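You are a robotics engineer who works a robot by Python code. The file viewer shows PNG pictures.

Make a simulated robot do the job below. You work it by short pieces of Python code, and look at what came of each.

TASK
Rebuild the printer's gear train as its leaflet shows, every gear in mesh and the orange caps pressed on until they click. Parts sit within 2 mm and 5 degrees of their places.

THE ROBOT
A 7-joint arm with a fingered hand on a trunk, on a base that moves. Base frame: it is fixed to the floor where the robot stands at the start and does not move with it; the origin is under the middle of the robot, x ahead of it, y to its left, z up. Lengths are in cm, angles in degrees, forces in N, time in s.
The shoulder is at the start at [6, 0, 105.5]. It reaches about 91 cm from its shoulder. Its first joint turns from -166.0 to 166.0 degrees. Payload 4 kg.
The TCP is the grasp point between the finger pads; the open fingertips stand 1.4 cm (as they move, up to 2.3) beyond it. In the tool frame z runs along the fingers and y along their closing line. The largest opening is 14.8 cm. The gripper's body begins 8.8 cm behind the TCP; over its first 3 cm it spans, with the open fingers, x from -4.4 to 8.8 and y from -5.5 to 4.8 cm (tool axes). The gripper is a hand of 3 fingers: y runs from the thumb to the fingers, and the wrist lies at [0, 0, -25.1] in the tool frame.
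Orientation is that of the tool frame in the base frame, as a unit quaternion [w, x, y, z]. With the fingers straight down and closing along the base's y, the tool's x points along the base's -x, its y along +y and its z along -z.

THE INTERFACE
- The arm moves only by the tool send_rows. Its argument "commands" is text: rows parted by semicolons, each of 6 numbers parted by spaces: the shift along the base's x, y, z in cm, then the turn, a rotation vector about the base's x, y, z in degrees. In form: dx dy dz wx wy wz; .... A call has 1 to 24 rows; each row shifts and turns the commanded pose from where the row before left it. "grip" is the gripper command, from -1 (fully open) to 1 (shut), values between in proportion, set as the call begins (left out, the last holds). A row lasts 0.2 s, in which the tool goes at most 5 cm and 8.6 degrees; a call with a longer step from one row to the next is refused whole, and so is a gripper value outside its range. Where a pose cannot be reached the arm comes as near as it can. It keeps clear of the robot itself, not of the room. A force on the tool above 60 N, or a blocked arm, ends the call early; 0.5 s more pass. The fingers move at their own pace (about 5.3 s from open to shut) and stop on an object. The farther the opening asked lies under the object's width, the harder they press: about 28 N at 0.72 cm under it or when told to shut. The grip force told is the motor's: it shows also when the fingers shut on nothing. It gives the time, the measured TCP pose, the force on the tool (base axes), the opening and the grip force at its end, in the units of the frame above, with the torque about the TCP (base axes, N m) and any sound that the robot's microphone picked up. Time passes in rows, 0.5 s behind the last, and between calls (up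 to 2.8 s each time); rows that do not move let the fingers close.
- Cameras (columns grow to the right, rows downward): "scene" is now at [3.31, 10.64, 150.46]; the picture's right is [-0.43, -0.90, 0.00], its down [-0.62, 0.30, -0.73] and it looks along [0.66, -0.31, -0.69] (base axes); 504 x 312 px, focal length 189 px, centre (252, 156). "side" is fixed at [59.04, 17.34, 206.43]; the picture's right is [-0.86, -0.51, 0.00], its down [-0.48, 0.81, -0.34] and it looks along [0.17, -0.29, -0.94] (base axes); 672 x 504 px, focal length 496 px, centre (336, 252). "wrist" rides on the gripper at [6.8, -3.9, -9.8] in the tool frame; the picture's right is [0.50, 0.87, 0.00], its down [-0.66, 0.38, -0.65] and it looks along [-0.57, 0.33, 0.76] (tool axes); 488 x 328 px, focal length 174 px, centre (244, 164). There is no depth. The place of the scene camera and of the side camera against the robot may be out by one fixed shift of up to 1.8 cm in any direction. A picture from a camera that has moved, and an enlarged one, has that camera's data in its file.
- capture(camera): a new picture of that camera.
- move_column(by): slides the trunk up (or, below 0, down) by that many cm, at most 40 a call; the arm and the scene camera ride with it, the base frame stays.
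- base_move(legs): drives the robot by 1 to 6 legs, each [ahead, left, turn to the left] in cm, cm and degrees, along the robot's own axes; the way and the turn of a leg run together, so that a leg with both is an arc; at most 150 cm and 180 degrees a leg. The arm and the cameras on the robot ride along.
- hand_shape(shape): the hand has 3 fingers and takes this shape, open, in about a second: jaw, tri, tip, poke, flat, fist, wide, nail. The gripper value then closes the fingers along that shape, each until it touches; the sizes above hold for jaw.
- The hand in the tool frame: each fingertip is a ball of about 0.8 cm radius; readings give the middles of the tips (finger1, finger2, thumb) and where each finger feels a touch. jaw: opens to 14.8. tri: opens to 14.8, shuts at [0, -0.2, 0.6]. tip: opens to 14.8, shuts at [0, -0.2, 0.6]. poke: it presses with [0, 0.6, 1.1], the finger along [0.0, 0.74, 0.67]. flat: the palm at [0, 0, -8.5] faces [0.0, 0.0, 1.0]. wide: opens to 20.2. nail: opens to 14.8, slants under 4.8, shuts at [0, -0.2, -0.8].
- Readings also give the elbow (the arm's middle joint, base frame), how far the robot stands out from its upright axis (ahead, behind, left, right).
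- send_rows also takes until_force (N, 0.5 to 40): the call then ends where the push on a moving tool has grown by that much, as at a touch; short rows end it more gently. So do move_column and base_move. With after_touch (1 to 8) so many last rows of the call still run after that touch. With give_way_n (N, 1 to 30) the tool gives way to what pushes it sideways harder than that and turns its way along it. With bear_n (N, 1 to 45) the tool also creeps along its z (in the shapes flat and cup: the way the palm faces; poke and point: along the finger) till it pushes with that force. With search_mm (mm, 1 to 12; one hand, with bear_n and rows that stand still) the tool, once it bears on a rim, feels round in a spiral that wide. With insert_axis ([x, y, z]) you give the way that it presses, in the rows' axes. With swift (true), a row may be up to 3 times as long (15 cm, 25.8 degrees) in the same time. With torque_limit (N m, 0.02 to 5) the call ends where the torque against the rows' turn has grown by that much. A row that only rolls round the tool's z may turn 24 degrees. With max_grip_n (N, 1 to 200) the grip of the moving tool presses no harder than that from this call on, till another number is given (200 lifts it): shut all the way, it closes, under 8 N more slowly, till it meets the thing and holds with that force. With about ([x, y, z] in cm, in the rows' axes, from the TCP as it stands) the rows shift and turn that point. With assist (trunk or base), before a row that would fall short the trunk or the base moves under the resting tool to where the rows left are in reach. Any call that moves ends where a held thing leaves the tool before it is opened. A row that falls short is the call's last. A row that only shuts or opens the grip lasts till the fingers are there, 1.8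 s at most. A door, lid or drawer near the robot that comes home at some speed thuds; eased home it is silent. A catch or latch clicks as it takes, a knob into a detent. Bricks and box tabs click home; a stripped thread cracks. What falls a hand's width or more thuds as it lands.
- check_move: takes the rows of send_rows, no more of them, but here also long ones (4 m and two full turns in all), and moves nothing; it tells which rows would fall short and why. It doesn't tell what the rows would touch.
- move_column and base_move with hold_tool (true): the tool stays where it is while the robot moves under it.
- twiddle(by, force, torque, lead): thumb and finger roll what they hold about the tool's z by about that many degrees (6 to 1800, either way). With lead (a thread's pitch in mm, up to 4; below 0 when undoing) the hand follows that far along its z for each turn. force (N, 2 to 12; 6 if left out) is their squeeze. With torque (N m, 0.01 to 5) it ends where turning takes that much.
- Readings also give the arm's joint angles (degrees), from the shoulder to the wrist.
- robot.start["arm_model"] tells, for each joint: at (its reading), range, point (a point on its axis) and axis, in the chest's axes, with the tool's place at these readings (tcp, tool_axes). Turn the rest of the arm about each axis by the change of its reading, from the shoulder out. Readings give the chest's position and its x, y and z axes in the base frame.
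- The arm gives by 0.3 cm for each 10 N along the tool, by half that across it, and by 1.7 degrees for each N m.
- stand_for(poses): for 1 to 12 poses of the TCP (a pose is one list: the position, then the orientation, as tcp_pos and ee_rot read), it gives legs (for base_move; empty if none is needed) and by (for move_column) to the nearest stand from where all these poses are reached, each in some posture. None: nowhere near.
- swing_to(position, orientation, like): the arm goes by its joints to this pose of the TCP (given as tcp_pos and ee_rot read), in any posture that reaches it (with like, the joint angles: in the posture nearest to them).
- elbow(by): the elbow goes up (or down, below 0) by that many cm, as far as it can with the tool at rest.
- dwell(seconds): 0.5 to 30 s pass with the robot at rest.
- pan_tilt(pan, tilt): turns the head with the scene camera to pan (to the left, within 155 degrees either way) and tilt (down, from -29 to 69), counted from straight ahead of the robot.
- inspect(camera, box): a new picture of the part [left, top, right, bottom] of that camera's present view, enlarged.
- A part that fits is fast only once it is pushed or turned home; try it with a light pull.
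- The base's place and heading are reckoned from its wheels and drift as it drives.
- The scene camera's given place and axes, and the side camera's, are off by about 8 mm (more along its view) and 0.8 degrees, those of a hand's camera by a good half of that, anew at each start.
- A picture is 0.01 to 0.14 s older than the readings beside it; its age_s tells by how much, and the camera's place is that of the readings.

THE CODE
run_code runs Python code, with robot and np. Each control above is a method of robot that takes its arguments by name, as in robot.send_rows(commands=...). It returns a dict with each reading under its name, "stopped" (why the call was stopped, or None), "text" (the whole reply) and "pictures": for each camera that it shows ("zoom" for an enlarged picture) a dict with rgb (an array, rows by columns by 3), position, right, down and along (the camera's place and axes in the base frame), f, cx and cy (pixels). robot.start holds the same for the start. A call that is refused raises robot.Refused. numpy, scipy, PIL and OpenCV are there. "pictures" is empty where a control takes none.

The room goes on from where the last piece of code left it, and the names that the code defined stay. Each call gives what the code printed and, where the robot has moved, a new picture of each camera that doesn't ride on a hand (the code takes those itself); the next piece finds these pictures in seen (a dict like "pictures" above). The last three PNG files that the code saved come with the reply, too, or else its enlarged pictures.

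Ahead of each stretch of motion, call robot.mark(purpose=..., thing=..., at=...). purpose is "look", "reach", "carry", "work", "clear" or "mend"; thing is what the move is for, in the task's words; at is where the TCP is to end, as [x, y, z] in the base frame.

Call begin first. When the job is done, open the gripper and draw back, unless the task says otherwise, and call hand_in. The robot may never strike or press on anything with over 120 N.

Request:
begin()

```text
The code runs in /workdir/runs/start0.
t: 0.0
tcp_pos: [21.86, -25.14, 109.38]
ee_rot: [-0.001, 0.001, 1.0, 0.001]
contact_force: [0.0, 0.2, 0.4]
torque: [0.02, -0.01, -0.02]
grip_width: 14.79
finger_force: 0.1
shape: jaw
fingertips: [[7.15, 4.07, 0.57], [-7.16, 4.13, 0.6], [0.0, -8.16, 0.56]]
joint angles: [-2.8, -17.8, -48.7, 115.4, -13.6, 76.9, -131.4]
elbow: [-1.96, -2.87, 138.27]
trunk travel left (down, up): [-49.0, 10.0]
robot x, y, heading: [-0.05, -0.09, -0.0]
stands out: [30.1, 31.2, 30.6, 34.2]
chest position: [-0.04, 0.04, 105.47]
chest axes: [[1.0, 0.0, 0.0], [0.0, 1.0, 0.0], [0.0, 0.0, 1.0]]
head pan, tilt: [-25.5, 43.4]
at 0 s; pictures: scene, side
```

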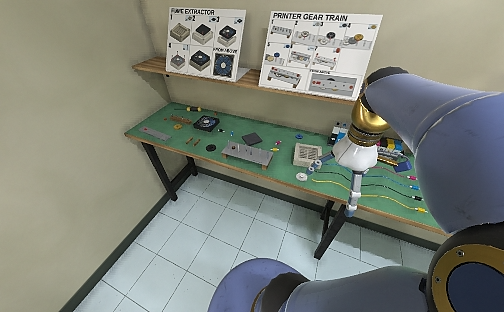

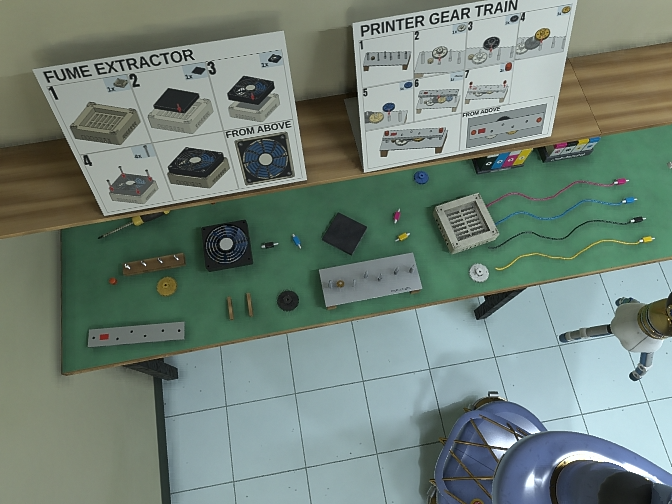

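```python
from PIL import Image
import json
def save(p,name,scale=1):
    im=Image.fromarray(np.asarray(p['rgb']).astype(np.uint8))
    if scale!=1: im=im.resize((int(im.width*scale),int(im.height*scale)),Image.LANCZOS)
    im.save(name); return im
print({k:v for k,v in robot.start.items() if k!='pictures'})
r=robot.inspect(camera='side',box=[345,0,585,180]); p=r['pictures']['zoom']; print(p['rgb'].shape,{k:v for k,v in p.items() if k!='rgb'}); save(p,'a.png',2)
r=robot.inspect(camera='scene',box=[255,5,390,105]); p=r['pictures']['zoom']; print(p['rgb'].shape); save(p,'b.png',2)
```

```text
{'stopped': None, 'text': 't: 0.0\ntcp_pos: [21.86, -25.14, 109.38]\nee_rot: [-0.001, 0.001, 1.0, 0.001]\ncontact_force: [0.0, 0.2, 0.4]\ntorque: [0.02, -0.01, -0.02]\ngrip_width: 14.79\nfinger_force: 0.1\nshape: jaw\nfingertips: [[7.15, 4.07, 0.57], [-7.16, 4.13, 0.6], [0.0, -8.16, 0.56]]\njoint angles: [-2.8, -17.8, -48.7, 115.4, -13.6, 76.9, -131.4]\nelbow: [-1.96, -2.87, 138.27]\ntrunk travel left (down, up): [-49.0, 10.0]\nrobot x, y, heading: [-0.05, -0.09, -0.0]\nstands out: [30.1, 31.2, 30.6, 34.2]\nchest position: [-0.04, 0.04, 105.47]\nchest axes: [[1.0, 0.0, 0.0], [0.0, 1.0, 0.0], [0.0, 0.0, 1.0]]\nhead pan, tilt: [-25.5, 43.4]', 't': 0.0, 'tcp_pos': [21.86, -25.14, 109.38], 'ee_rot': [-0.001, 0.001, 1.0, 0.001], 'contact_force': [0.0, 0.2, 0.4], 'torque': [0.02, -0.01, -0.02], 'grip_width': 14.79, 'finger_force': 0.1, 'shape': 'jaw', 'fingertips': [[7.15, 4.07, 0.57], [-7.16, 4.13, 0.6], [0.0, -8.16, 0.56]], 'joint angles': [-2.8, -17.8, -48.7, 115.4, -13.6, 76.9, -131.4], 'elbow': [-1.96, -2.87, 138.27], 'trunk travel left (down, up)': [-49.0, 10.0], 'robot x, y, heading': [-0.05, -0.09, -0.0], 'stands out': [30.1, 31.2, 30.6, 34.2], 'chest position': [-0.04, 0.04, 105.47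], 'chest axes': [[1.0, 0.0, 0.0], [0.0, 1.0, 0.0], [0.0, 0.0, 1.0]], 'head pan, tilt': [-25.5, 43.4], 'arm_model': {'at': [-2.83, -17.8, -48.75, 115.39, -13.64, 76.93, -131.38], 'range': [[-164.0, 164.0], [-84.0, 118.0], [-147.0, 147.0], [2.0, 147.0], [-164.0, 164.0], [-115.0, 115.0], [-172.0, 172.0]], 'point': [[6.0, 0.0, -16.17], [6.0, 0.0, 0.02], [2.92, -0.15, 9.63], [-1.85, -3.14, 32.8], [5.75, -10.98, 33.92], [21.82, -25.14, 28.95], [21.82, -25.14, 21.95]], 'axis': [[0.0, 0.0, -1.0], [-0.0493, 0.9988, 0.0], [-0.3053, -0.0151, 0.9521], [0.6824, 0.6939, 0.2298], [0.7309, -0.6439, -0.2262], [0.6611, 0.7503, 0.0], [0.0, 0.0, -1.0]], 'slides': [False, False, False, False, False, False, False], 'tcp': [21.82, -25.14, 3.88], 'tool_axes': [[-1.0, 0.0, 0.0], [0.0, 1.0, 0.0], [0.0, 0.0, -1.0]]}}
(504, 672, 3) {'position': array([ 59.04,  17.34, 206.43]), 'right': array([-0.8608, -0.509 ,  0.    ]), 'down': array([-0.4794,  0.8109, -0.3356]), 'along': array([ 0.1708, -0.2889, -0.942 ]), 'f': 1389.8, 'cx': -25.2, 'cy': 705.6, 'age_s': 0.084}
(312, 504, 3)
at 0 s; pictures: a.png, b.png
```

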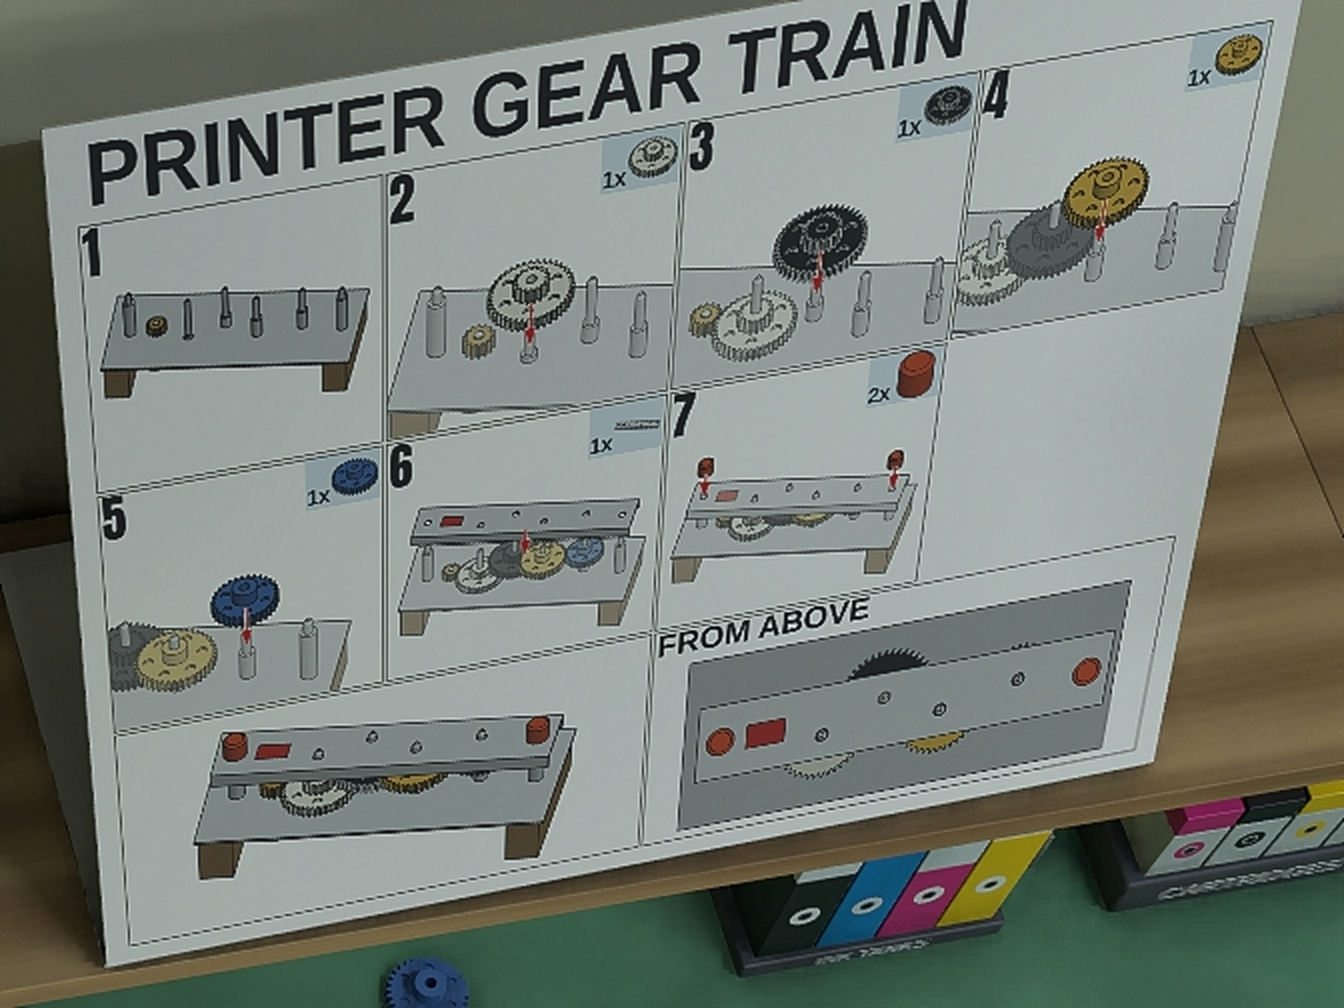

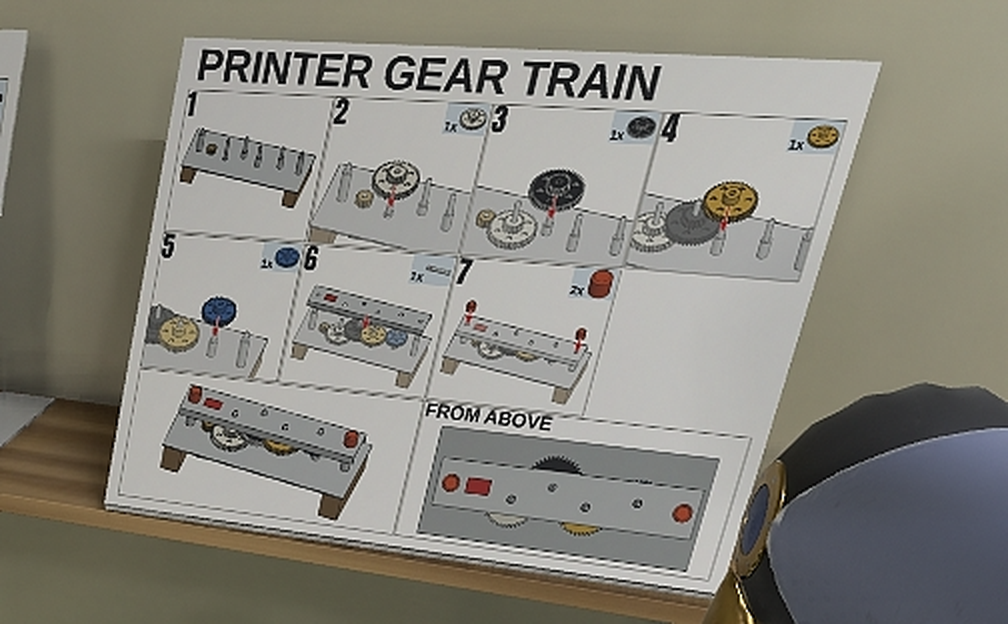

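```python
Z={}
def zoom(cam,box,name,scale=2):
    r=robot.inspect(camera=cam,box=box); p=r['pictures']['zoom']; save(p,name+'.png',scale); Z[name]=p; return p
zoom('side',[60,200,280,365],'a'); zoom('side',[260,190,440,325],'b'); zoom('side',[400,130,672,334],'c')
```

```text
at 0 s; pictures: a.png, b.png, c.png
```

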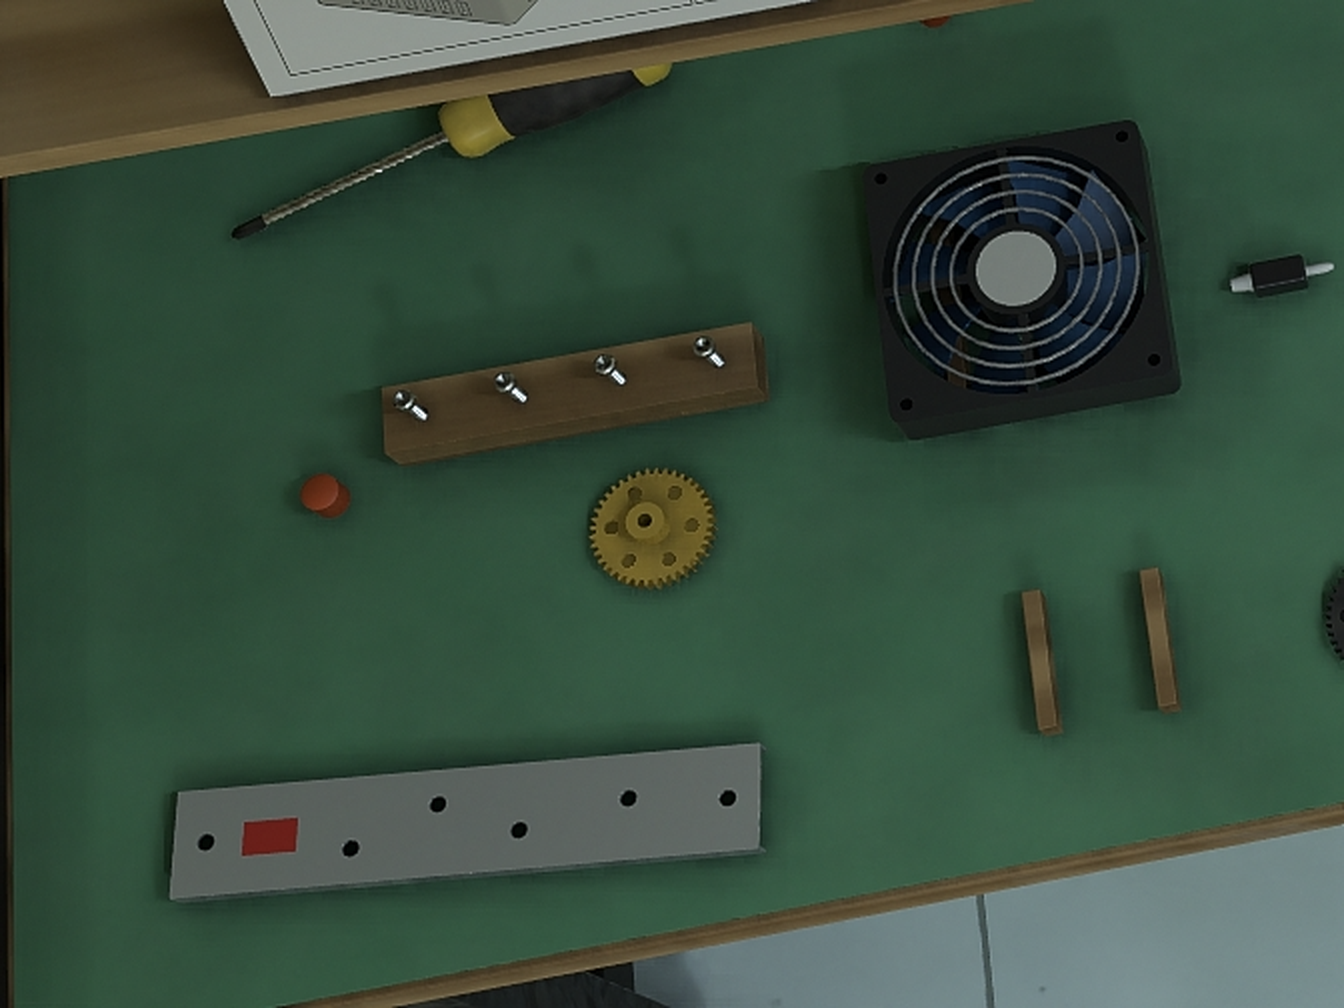

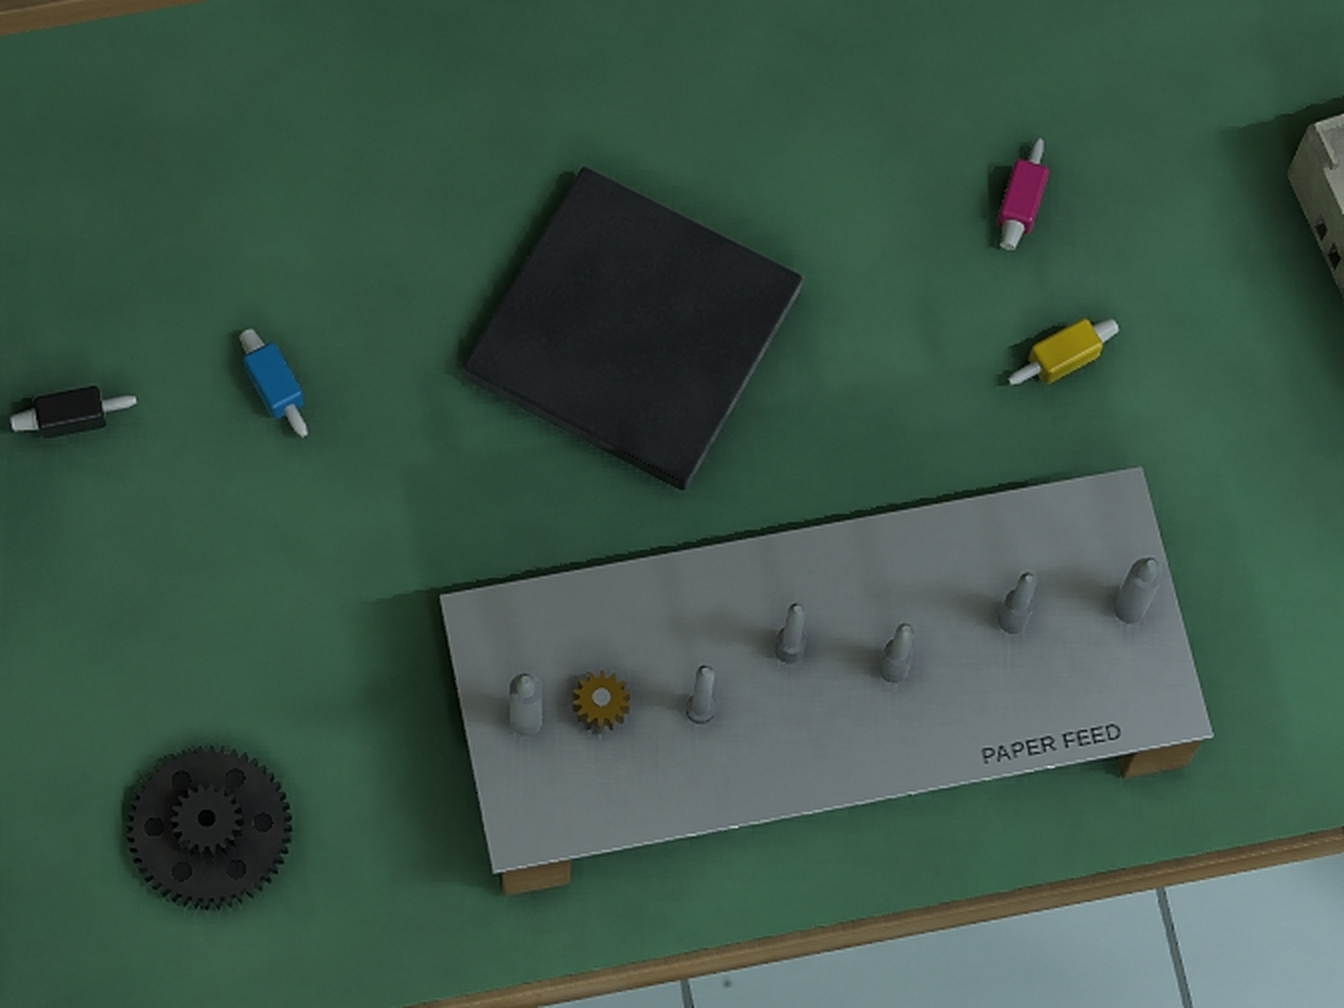

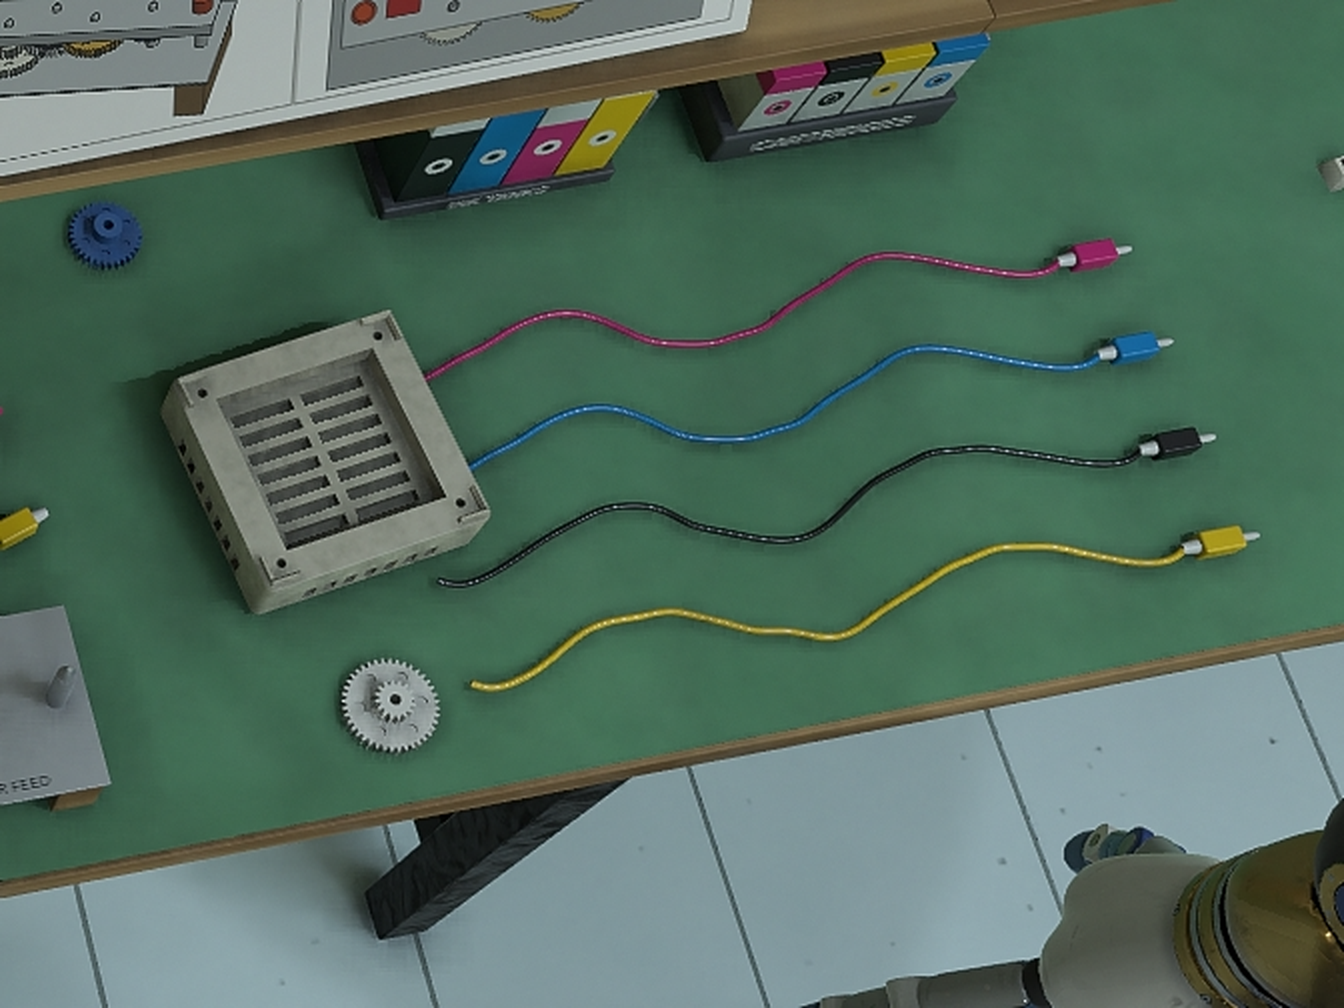

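```python
zoom('scene',[120,85,240,160],'d'); zoom('scene',[200,115,290,171],'e'); zoom('scene',[270,115,390,190],'f')
```

```text
at 0 s; pictures: d.png, e.png, f.png
```

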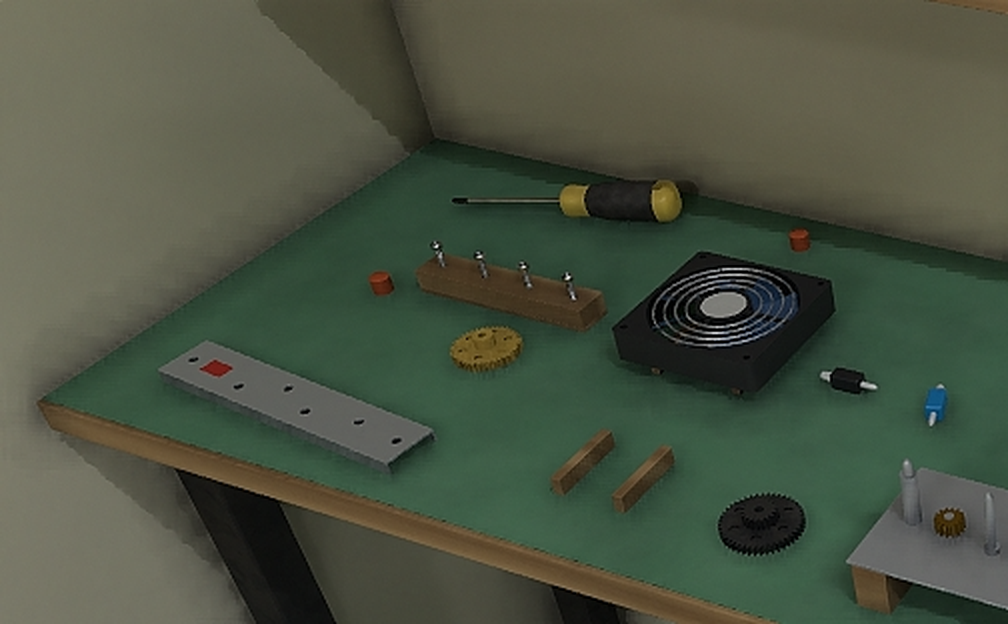

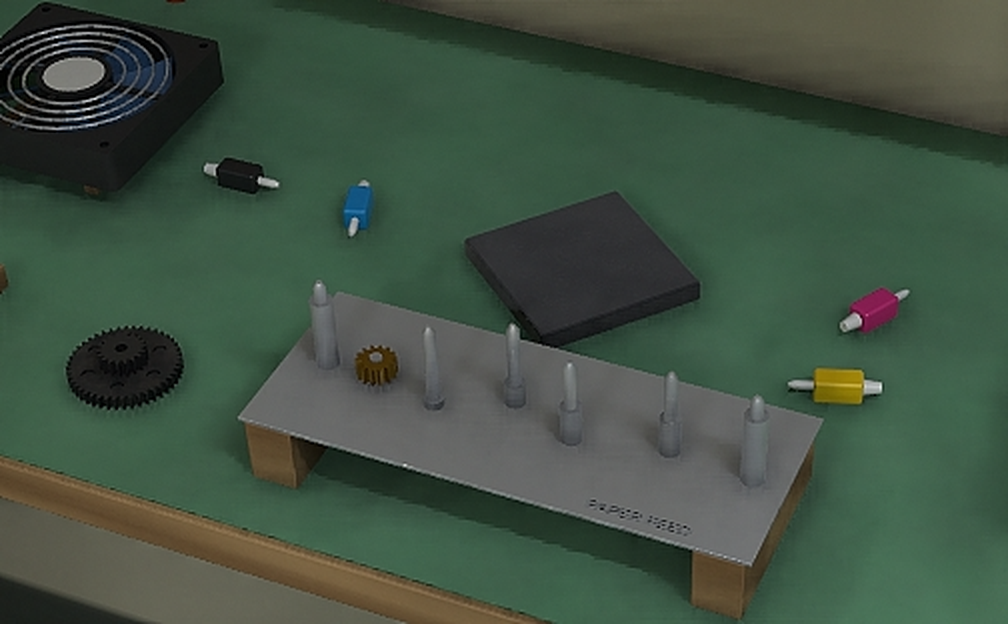

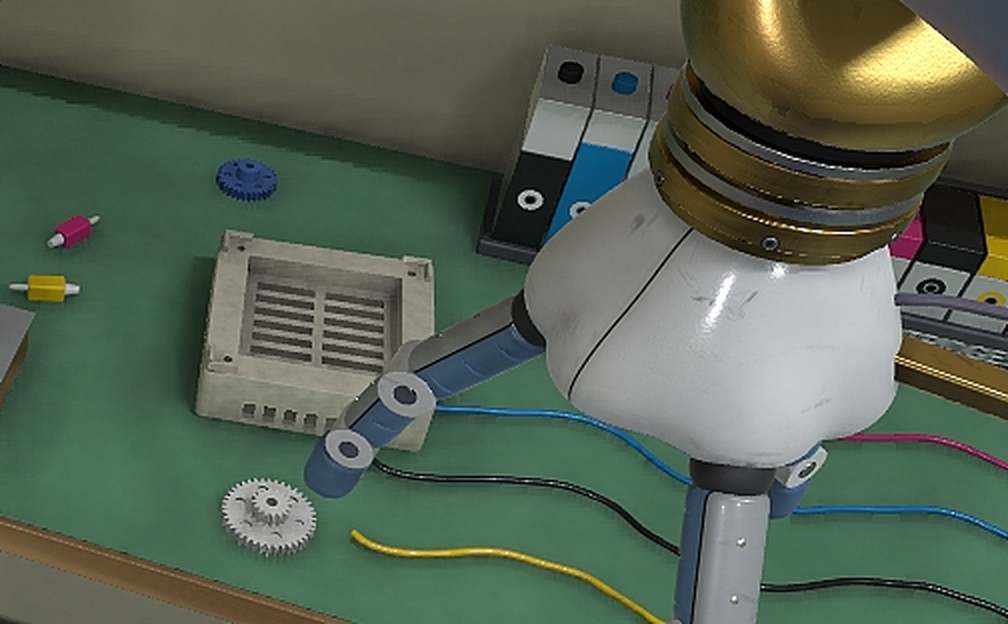

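```python
np.set_printoptions(precision=2,suppress=True)
def ray(p,u,v,s=2):
    u=u/s; v=v/s
    d=np.array(p['along'])+np.array(p['right'])*(u-p['cx'])/p['f']+np.array(p['down'])*(v-p['cy'])/p['f']
    return np.array(p['position'],float),d/np.linalg.norm(d)
def tri(*rays):
    A=np.zeros((3,3));b=np.zeros(3)
    for o,d in rays:
        M=np.eye(3)-np.outer(d,d);A+=M;b+=M@o
    x=np.linalg.solve(A,b)
    return x,[round(float(np.linalg.norm(np.cross(x-o,d))),2) for o,d in rays]
def onz(r,z):
    o,d=r; return o+d*(z-o[2])/d[2]
def proj(p,X,s=1):
    q=np.array(X)-np.array(p['position']); w=q@np.array(p['along'])
    return np.array([p['cx']+p['f']*(q@np.array(p['right']))/w,p['cy']+p['f']*(q@np.array(p['down']))/w])*s
pairs={'cap1':('a',320,492,'d',380,277),'yellow':('a',644,520,'d',485,336),'h0':('a',206,842,'d',193,360),'h1':('a',351,848,'d',238,386),'h2':('a',438,804,'d',288,389),'h3':('a',519,830,'d',305,411),'h4':('a',628,798,'d',359,422),'h5':('a',728,798,'d',396,441),
'black':('b',207,818,'e',121,348),'p0':('b',525,680,'e',319,283),'pin':('b',601,697,'e',376,357),'p1':('b',705,670,'e',429,328),'p2':('b',796,607,'e',513,326),'p3':('b',905,628,'e',570,365),'p4':('b',1028,577,'e',672,374),'p5':('b',1151,563,'e',758,398),
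'c0':('b',440,595,'e',337,292),'c1':('b',494,872,'e',239,417),'c2':('b',1212,737,'e',752,563),'c3':('b',1142,467,'e',823,420),'white':('c',396,699,'f',272,502),'blue':('c',108,225,'f',249,167),'fan':('a',1016,268,'d',724,305)}
P0={}
for k,(a,u,v,b,u2,v2) in pairs.items():
    x,e=tri(ray(Z[a],u,v),ray(Z[b],u2,v2)); P0[k]=x; print(k,x,e)
zoom('side',[315,240,427,324],'g'); zoom('side',[80,290,192,374],'h'); zoom('side',[410,15,522,99],'i')
```

```text
cap1 [128.29  15.83  81.04] [0.18, 0.18]
yellow [115.38   9.68  81.42] [0.1, 0.1]
h0 [122.89  30.15  80.68] [0.26, 0.26]
h1 [117.46  27.26  80.9 ] [0.25, 0.25]
h2 [115.54  23.96  80.85] [0.23, 0.23]
h3 [111.91  23.08  80.98] [0.21, 0.21]
h4 [108.85  19.71  80.97] [0.2, 0.2]
h5 [105.23  17.59  81.07] [0.19, 0.19]
black [85.69 -3.26 81.97] [0.06, 0.06]
p0 [ 77.66 -11.39  89.1 ] [0.02, 0.02]
pin [ 75.71 -13.14  85.41] [0.03, 0.03]
p1 [ 72.75 -14.81  88.83] [0.02, 0.02]
p2 [ 71.23 -18.28  88.83] [0.05, 0.05]
p3 [ 67.77 -19.51  88.74] [0.05, 0.05]
p4 [ 65.07 -23.16  88.92] [0.12, 0.12]
p5 [ 61.76 -25.61  89.22] [0.15, 0.15]
c0 [ 82.53 -13.71  84.2 ] [0.02, 0.02]
c1 [75.9  -6.3  84.13] [0.01, 0.01]
c2 [ 57.18 -23.01  84.3 ] [0.23, 0.23]
c3 [ 63.76 -30.42  84.34] [0.21, 0.21]
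white [ 46.17 -35.69  82.22] [0.37, 0.37]
blue [ 72.26 -52.9   82.5 ] [0.36, 0.36]
fan [107.15  -7.3   84.29] [0.09, 0.09]
at 0 s; pictures: g.png, h.png, i.png
```

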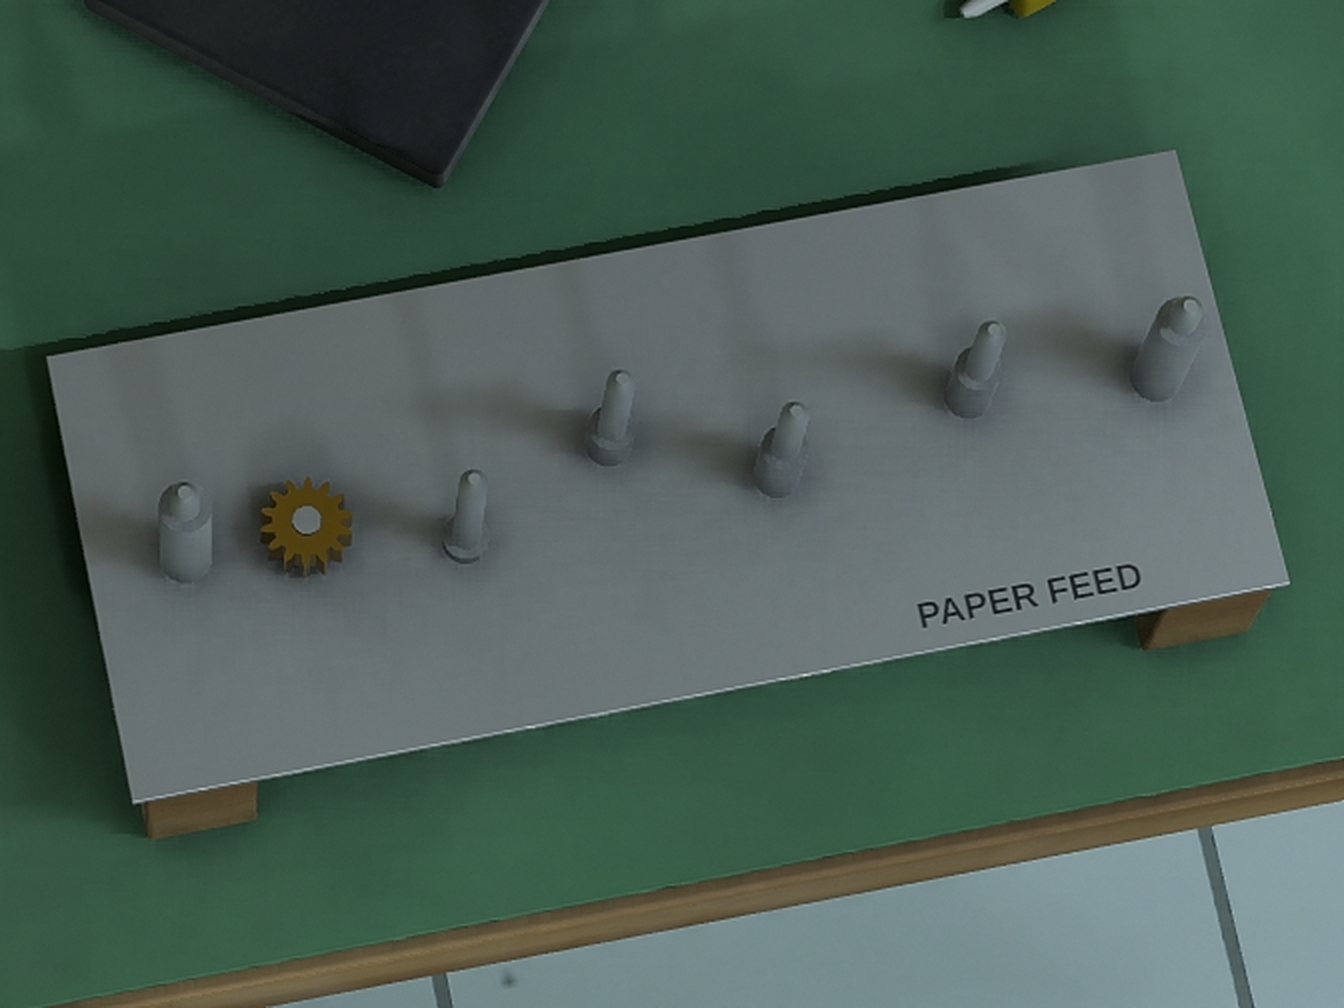

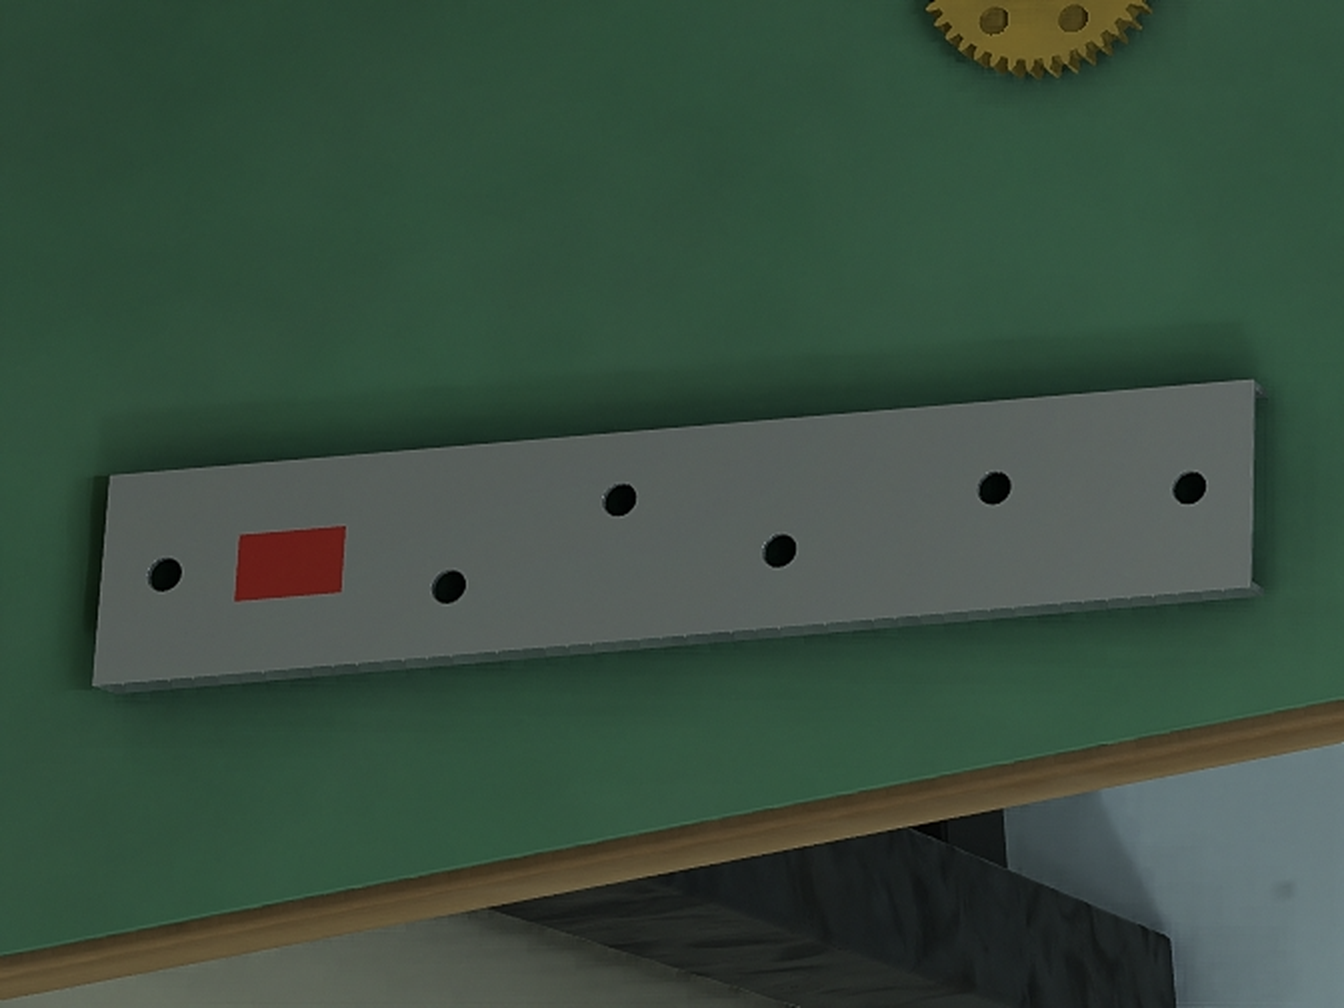

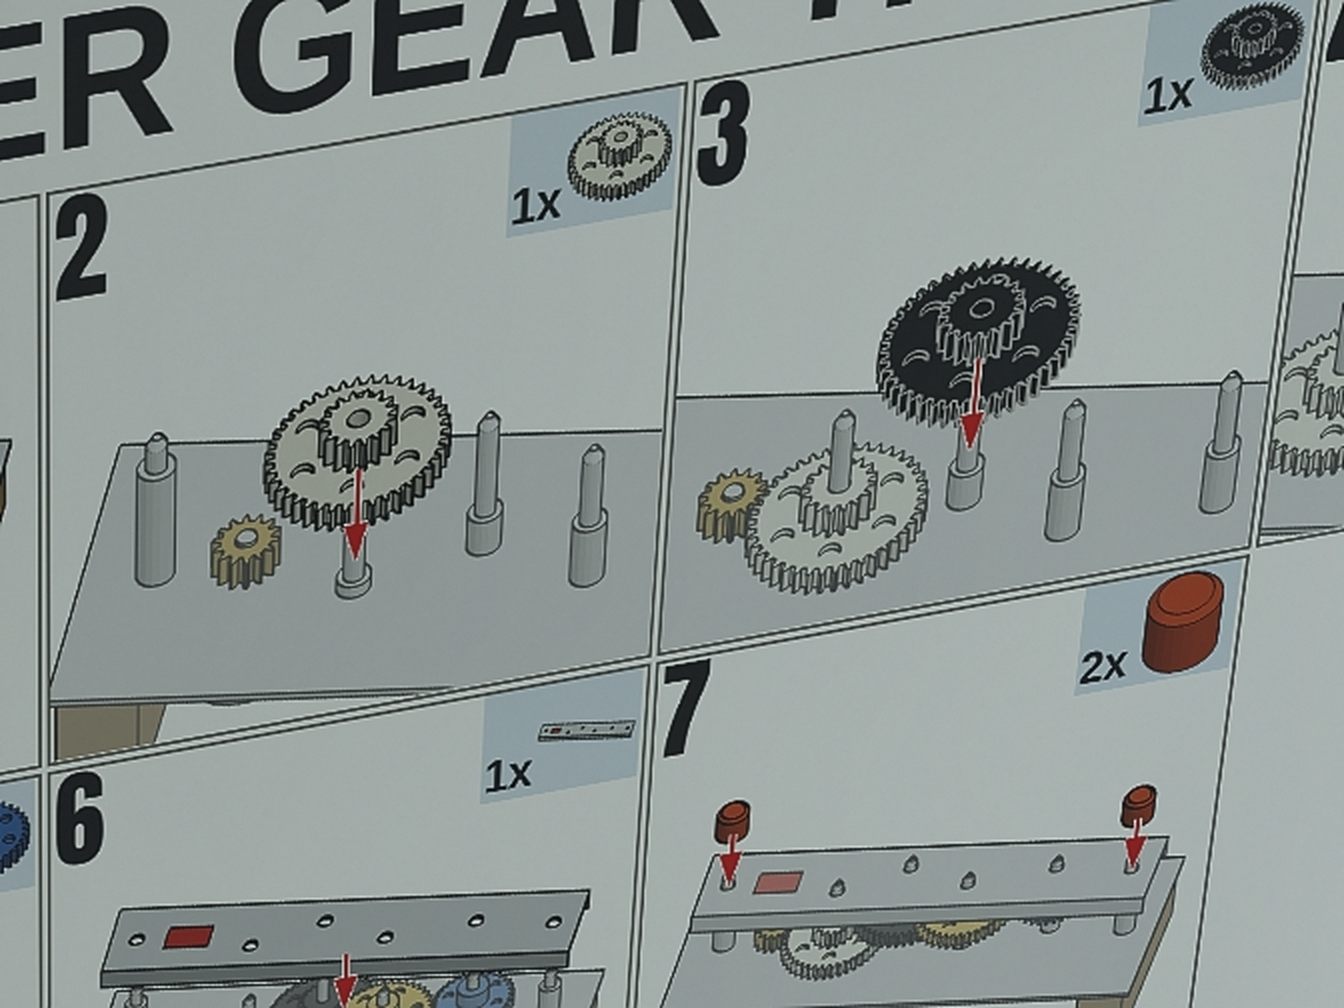

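```python
def zoomat(cam,X,base,half=28,name=None):
    u,v=proj(base,X)
    H,W=base['rgb'].shape[:2]
    hw=half; hh=half*H/W
    u=min(max(u,hw),W-hw); v=min(max(v,hh),H-hh)
    r=robot.inspect(camera=cam,box=[u-hw,v-hh,u+hw,v+hh]); p=r['pictures']['zoom']
    if name: Z[name]=p
    return p
S0=robot.start['pictures']['side']; C0=robot.start['pictures']['scene']
def mosaic(ps,name,cols=3):
    ims=[np.asarray(p['rgb'] if isinstance(p,dict) else p).astype(np.uint8) for p in ps]
    h=max(i.shape[0] for i in ims); w=max(i.shape[1] for i in ims)
    rows=(len(ims)+cols-1)//cols
    M=np.zeros((rows*h,cols*w,3),np.uint8)
    for k,i in enumerate(ims): M[(k//cols)*h:(k//cols)*h+i.shape[0],(k%cols)*w:(k%cols)*w+i.shape[1]]=i
    Image.fromarray(M).save(name)
P0['cap2']=onz(ray(Z['d'],799,234),81.6)
print(P0['cap2'])
ks=['white','black','yellow','blue','cap1','cap2']
mosaic([zoomat('side',P0[k],S0,20,'s_'+k) for k in ks],'m1.png')
mosaic([zoomat('scene',P0[k],C0,14,'c_'+k) for k in ks],'m2.png')
print(Z['s_white']['f'],Z['c_white']['f'])
# bench edge, shelf
for nm,(u,v) in {'frontleft':(62,374),'frontright':(671,255)}.items(): print(nm,onz(ray(S0,u,v,1),80.4))
print('backleft',onz(ray(Z['d'],436,141),80.0), onz(ray(Z['d'],1007,260),80.2), onz(ray(Z['f'],500,176),80.6))
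for nm,(a,b) in {'leaf bl':((365,172),(259,86)),'leaf br':((551,136),(357,100)),'leaf tl':((353,23),(271,11)),'fume bl':((104,216),(166,71)),'fume br':((306,180),(236,81))}.items(): print(nm,tri(ray(S0,*a,1),ray(C0,*b,1)))
zoom('scene',[110,0,350,150],'j')
```

```text
[119.09 -16.51  81.6 ]
7941.5 3030.0
frontleft [124.02  40.89  80.4 ]
frontright [  3.89 -66.44  80.4 ]
backleft [152.32   8.33  80.  ] [109.97 -31.44  80.2 ] [ 65.49 -70.93  80.6 ]
leaf bl (array([ 79.72, -29.54, 113.64]), [0.07, 0.07])
leaf br (array([ 49.2 , -57.72, 114.24]), [0.4, 0.4])
leaf tl (array([ 89.6 , -39.66, 140.15]), [0.25, 0.25])
fume bl (array([121.  ,   6.5 , 112.86]), [0.35, 0.35])
fume br (array([ 89.36, -21.76, 113.75]), [0.11, 0.11])
at 0 s; pictures: m2.png, j.png
```

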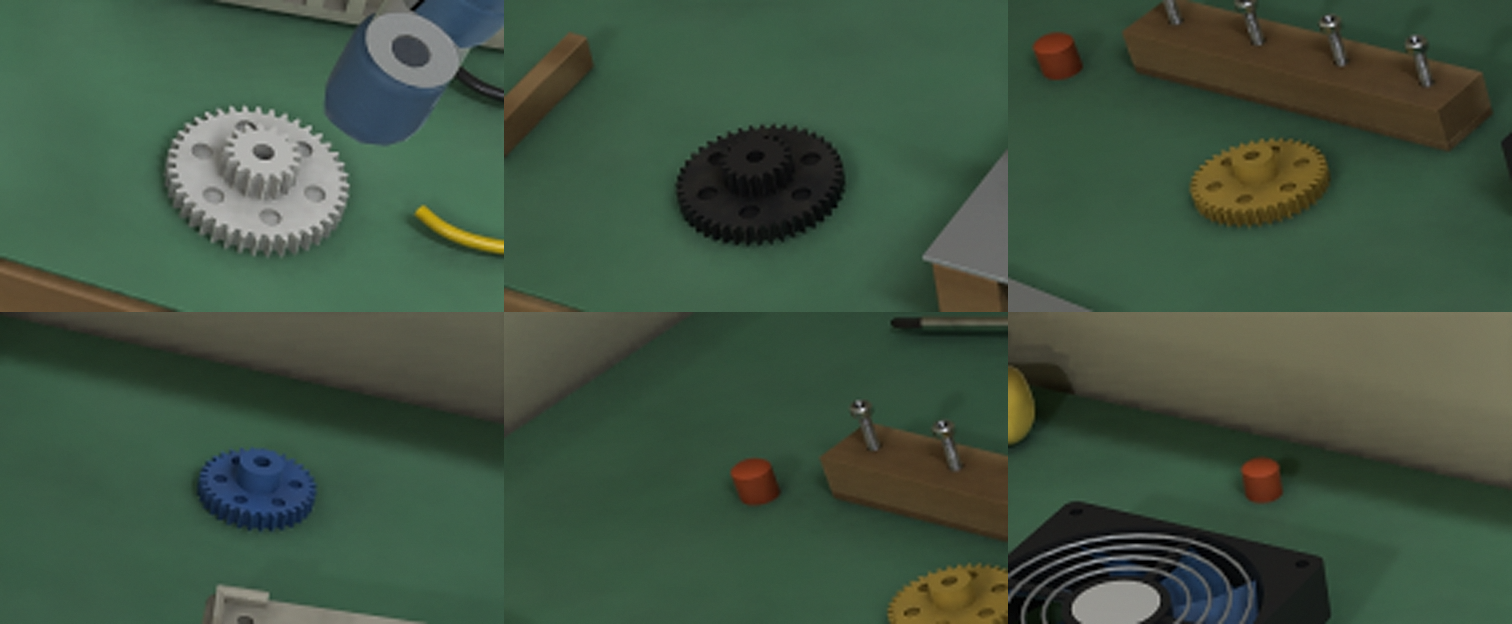

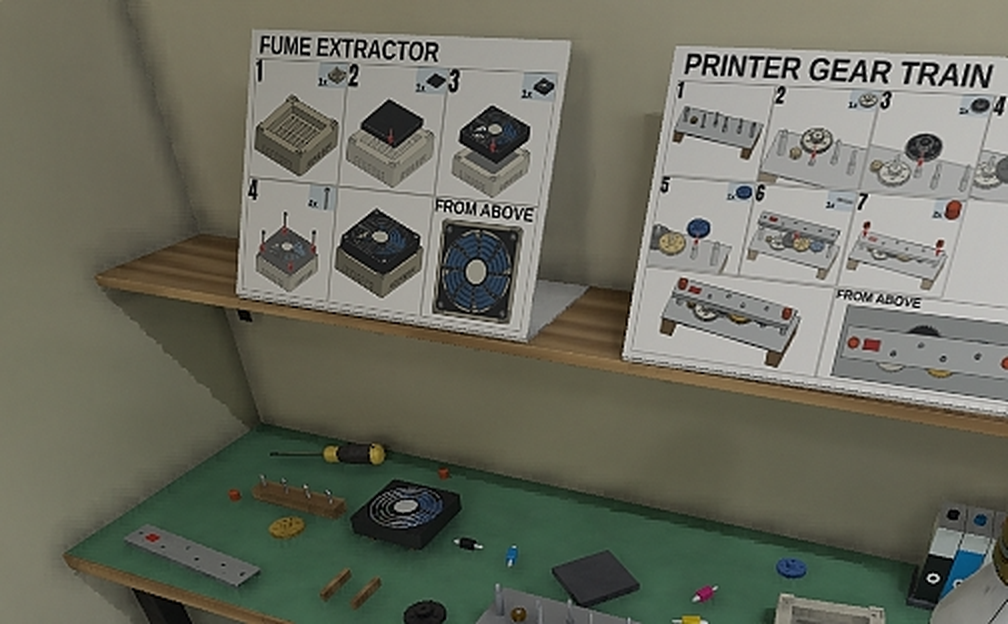

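```python
zoom('side',[540,280,672,400],'k')
zoom('scene',[280,55,504,225],'l')
r=robot.capture(camera='wrist'); W0=r['pictures']['wrist']; save(W0,'w.png',2); print({k:v for k,v in W0.items() if k!='rgb'})
```

```text
{'position': array([ 14.88, -29.06, 119.09]), 'right': array([-0.5 ,  0.87, -0.  ]), 'down': array([0.65, 0.38, 0.65]), 'along': array([ 0.57,  0.33, -0.76]), 'f': 173.7, 'cx': 244.0, 'cy': 164.0, 'age_s': 0.019}
at 0 s; pictures: k.png, l.png, w.png
```

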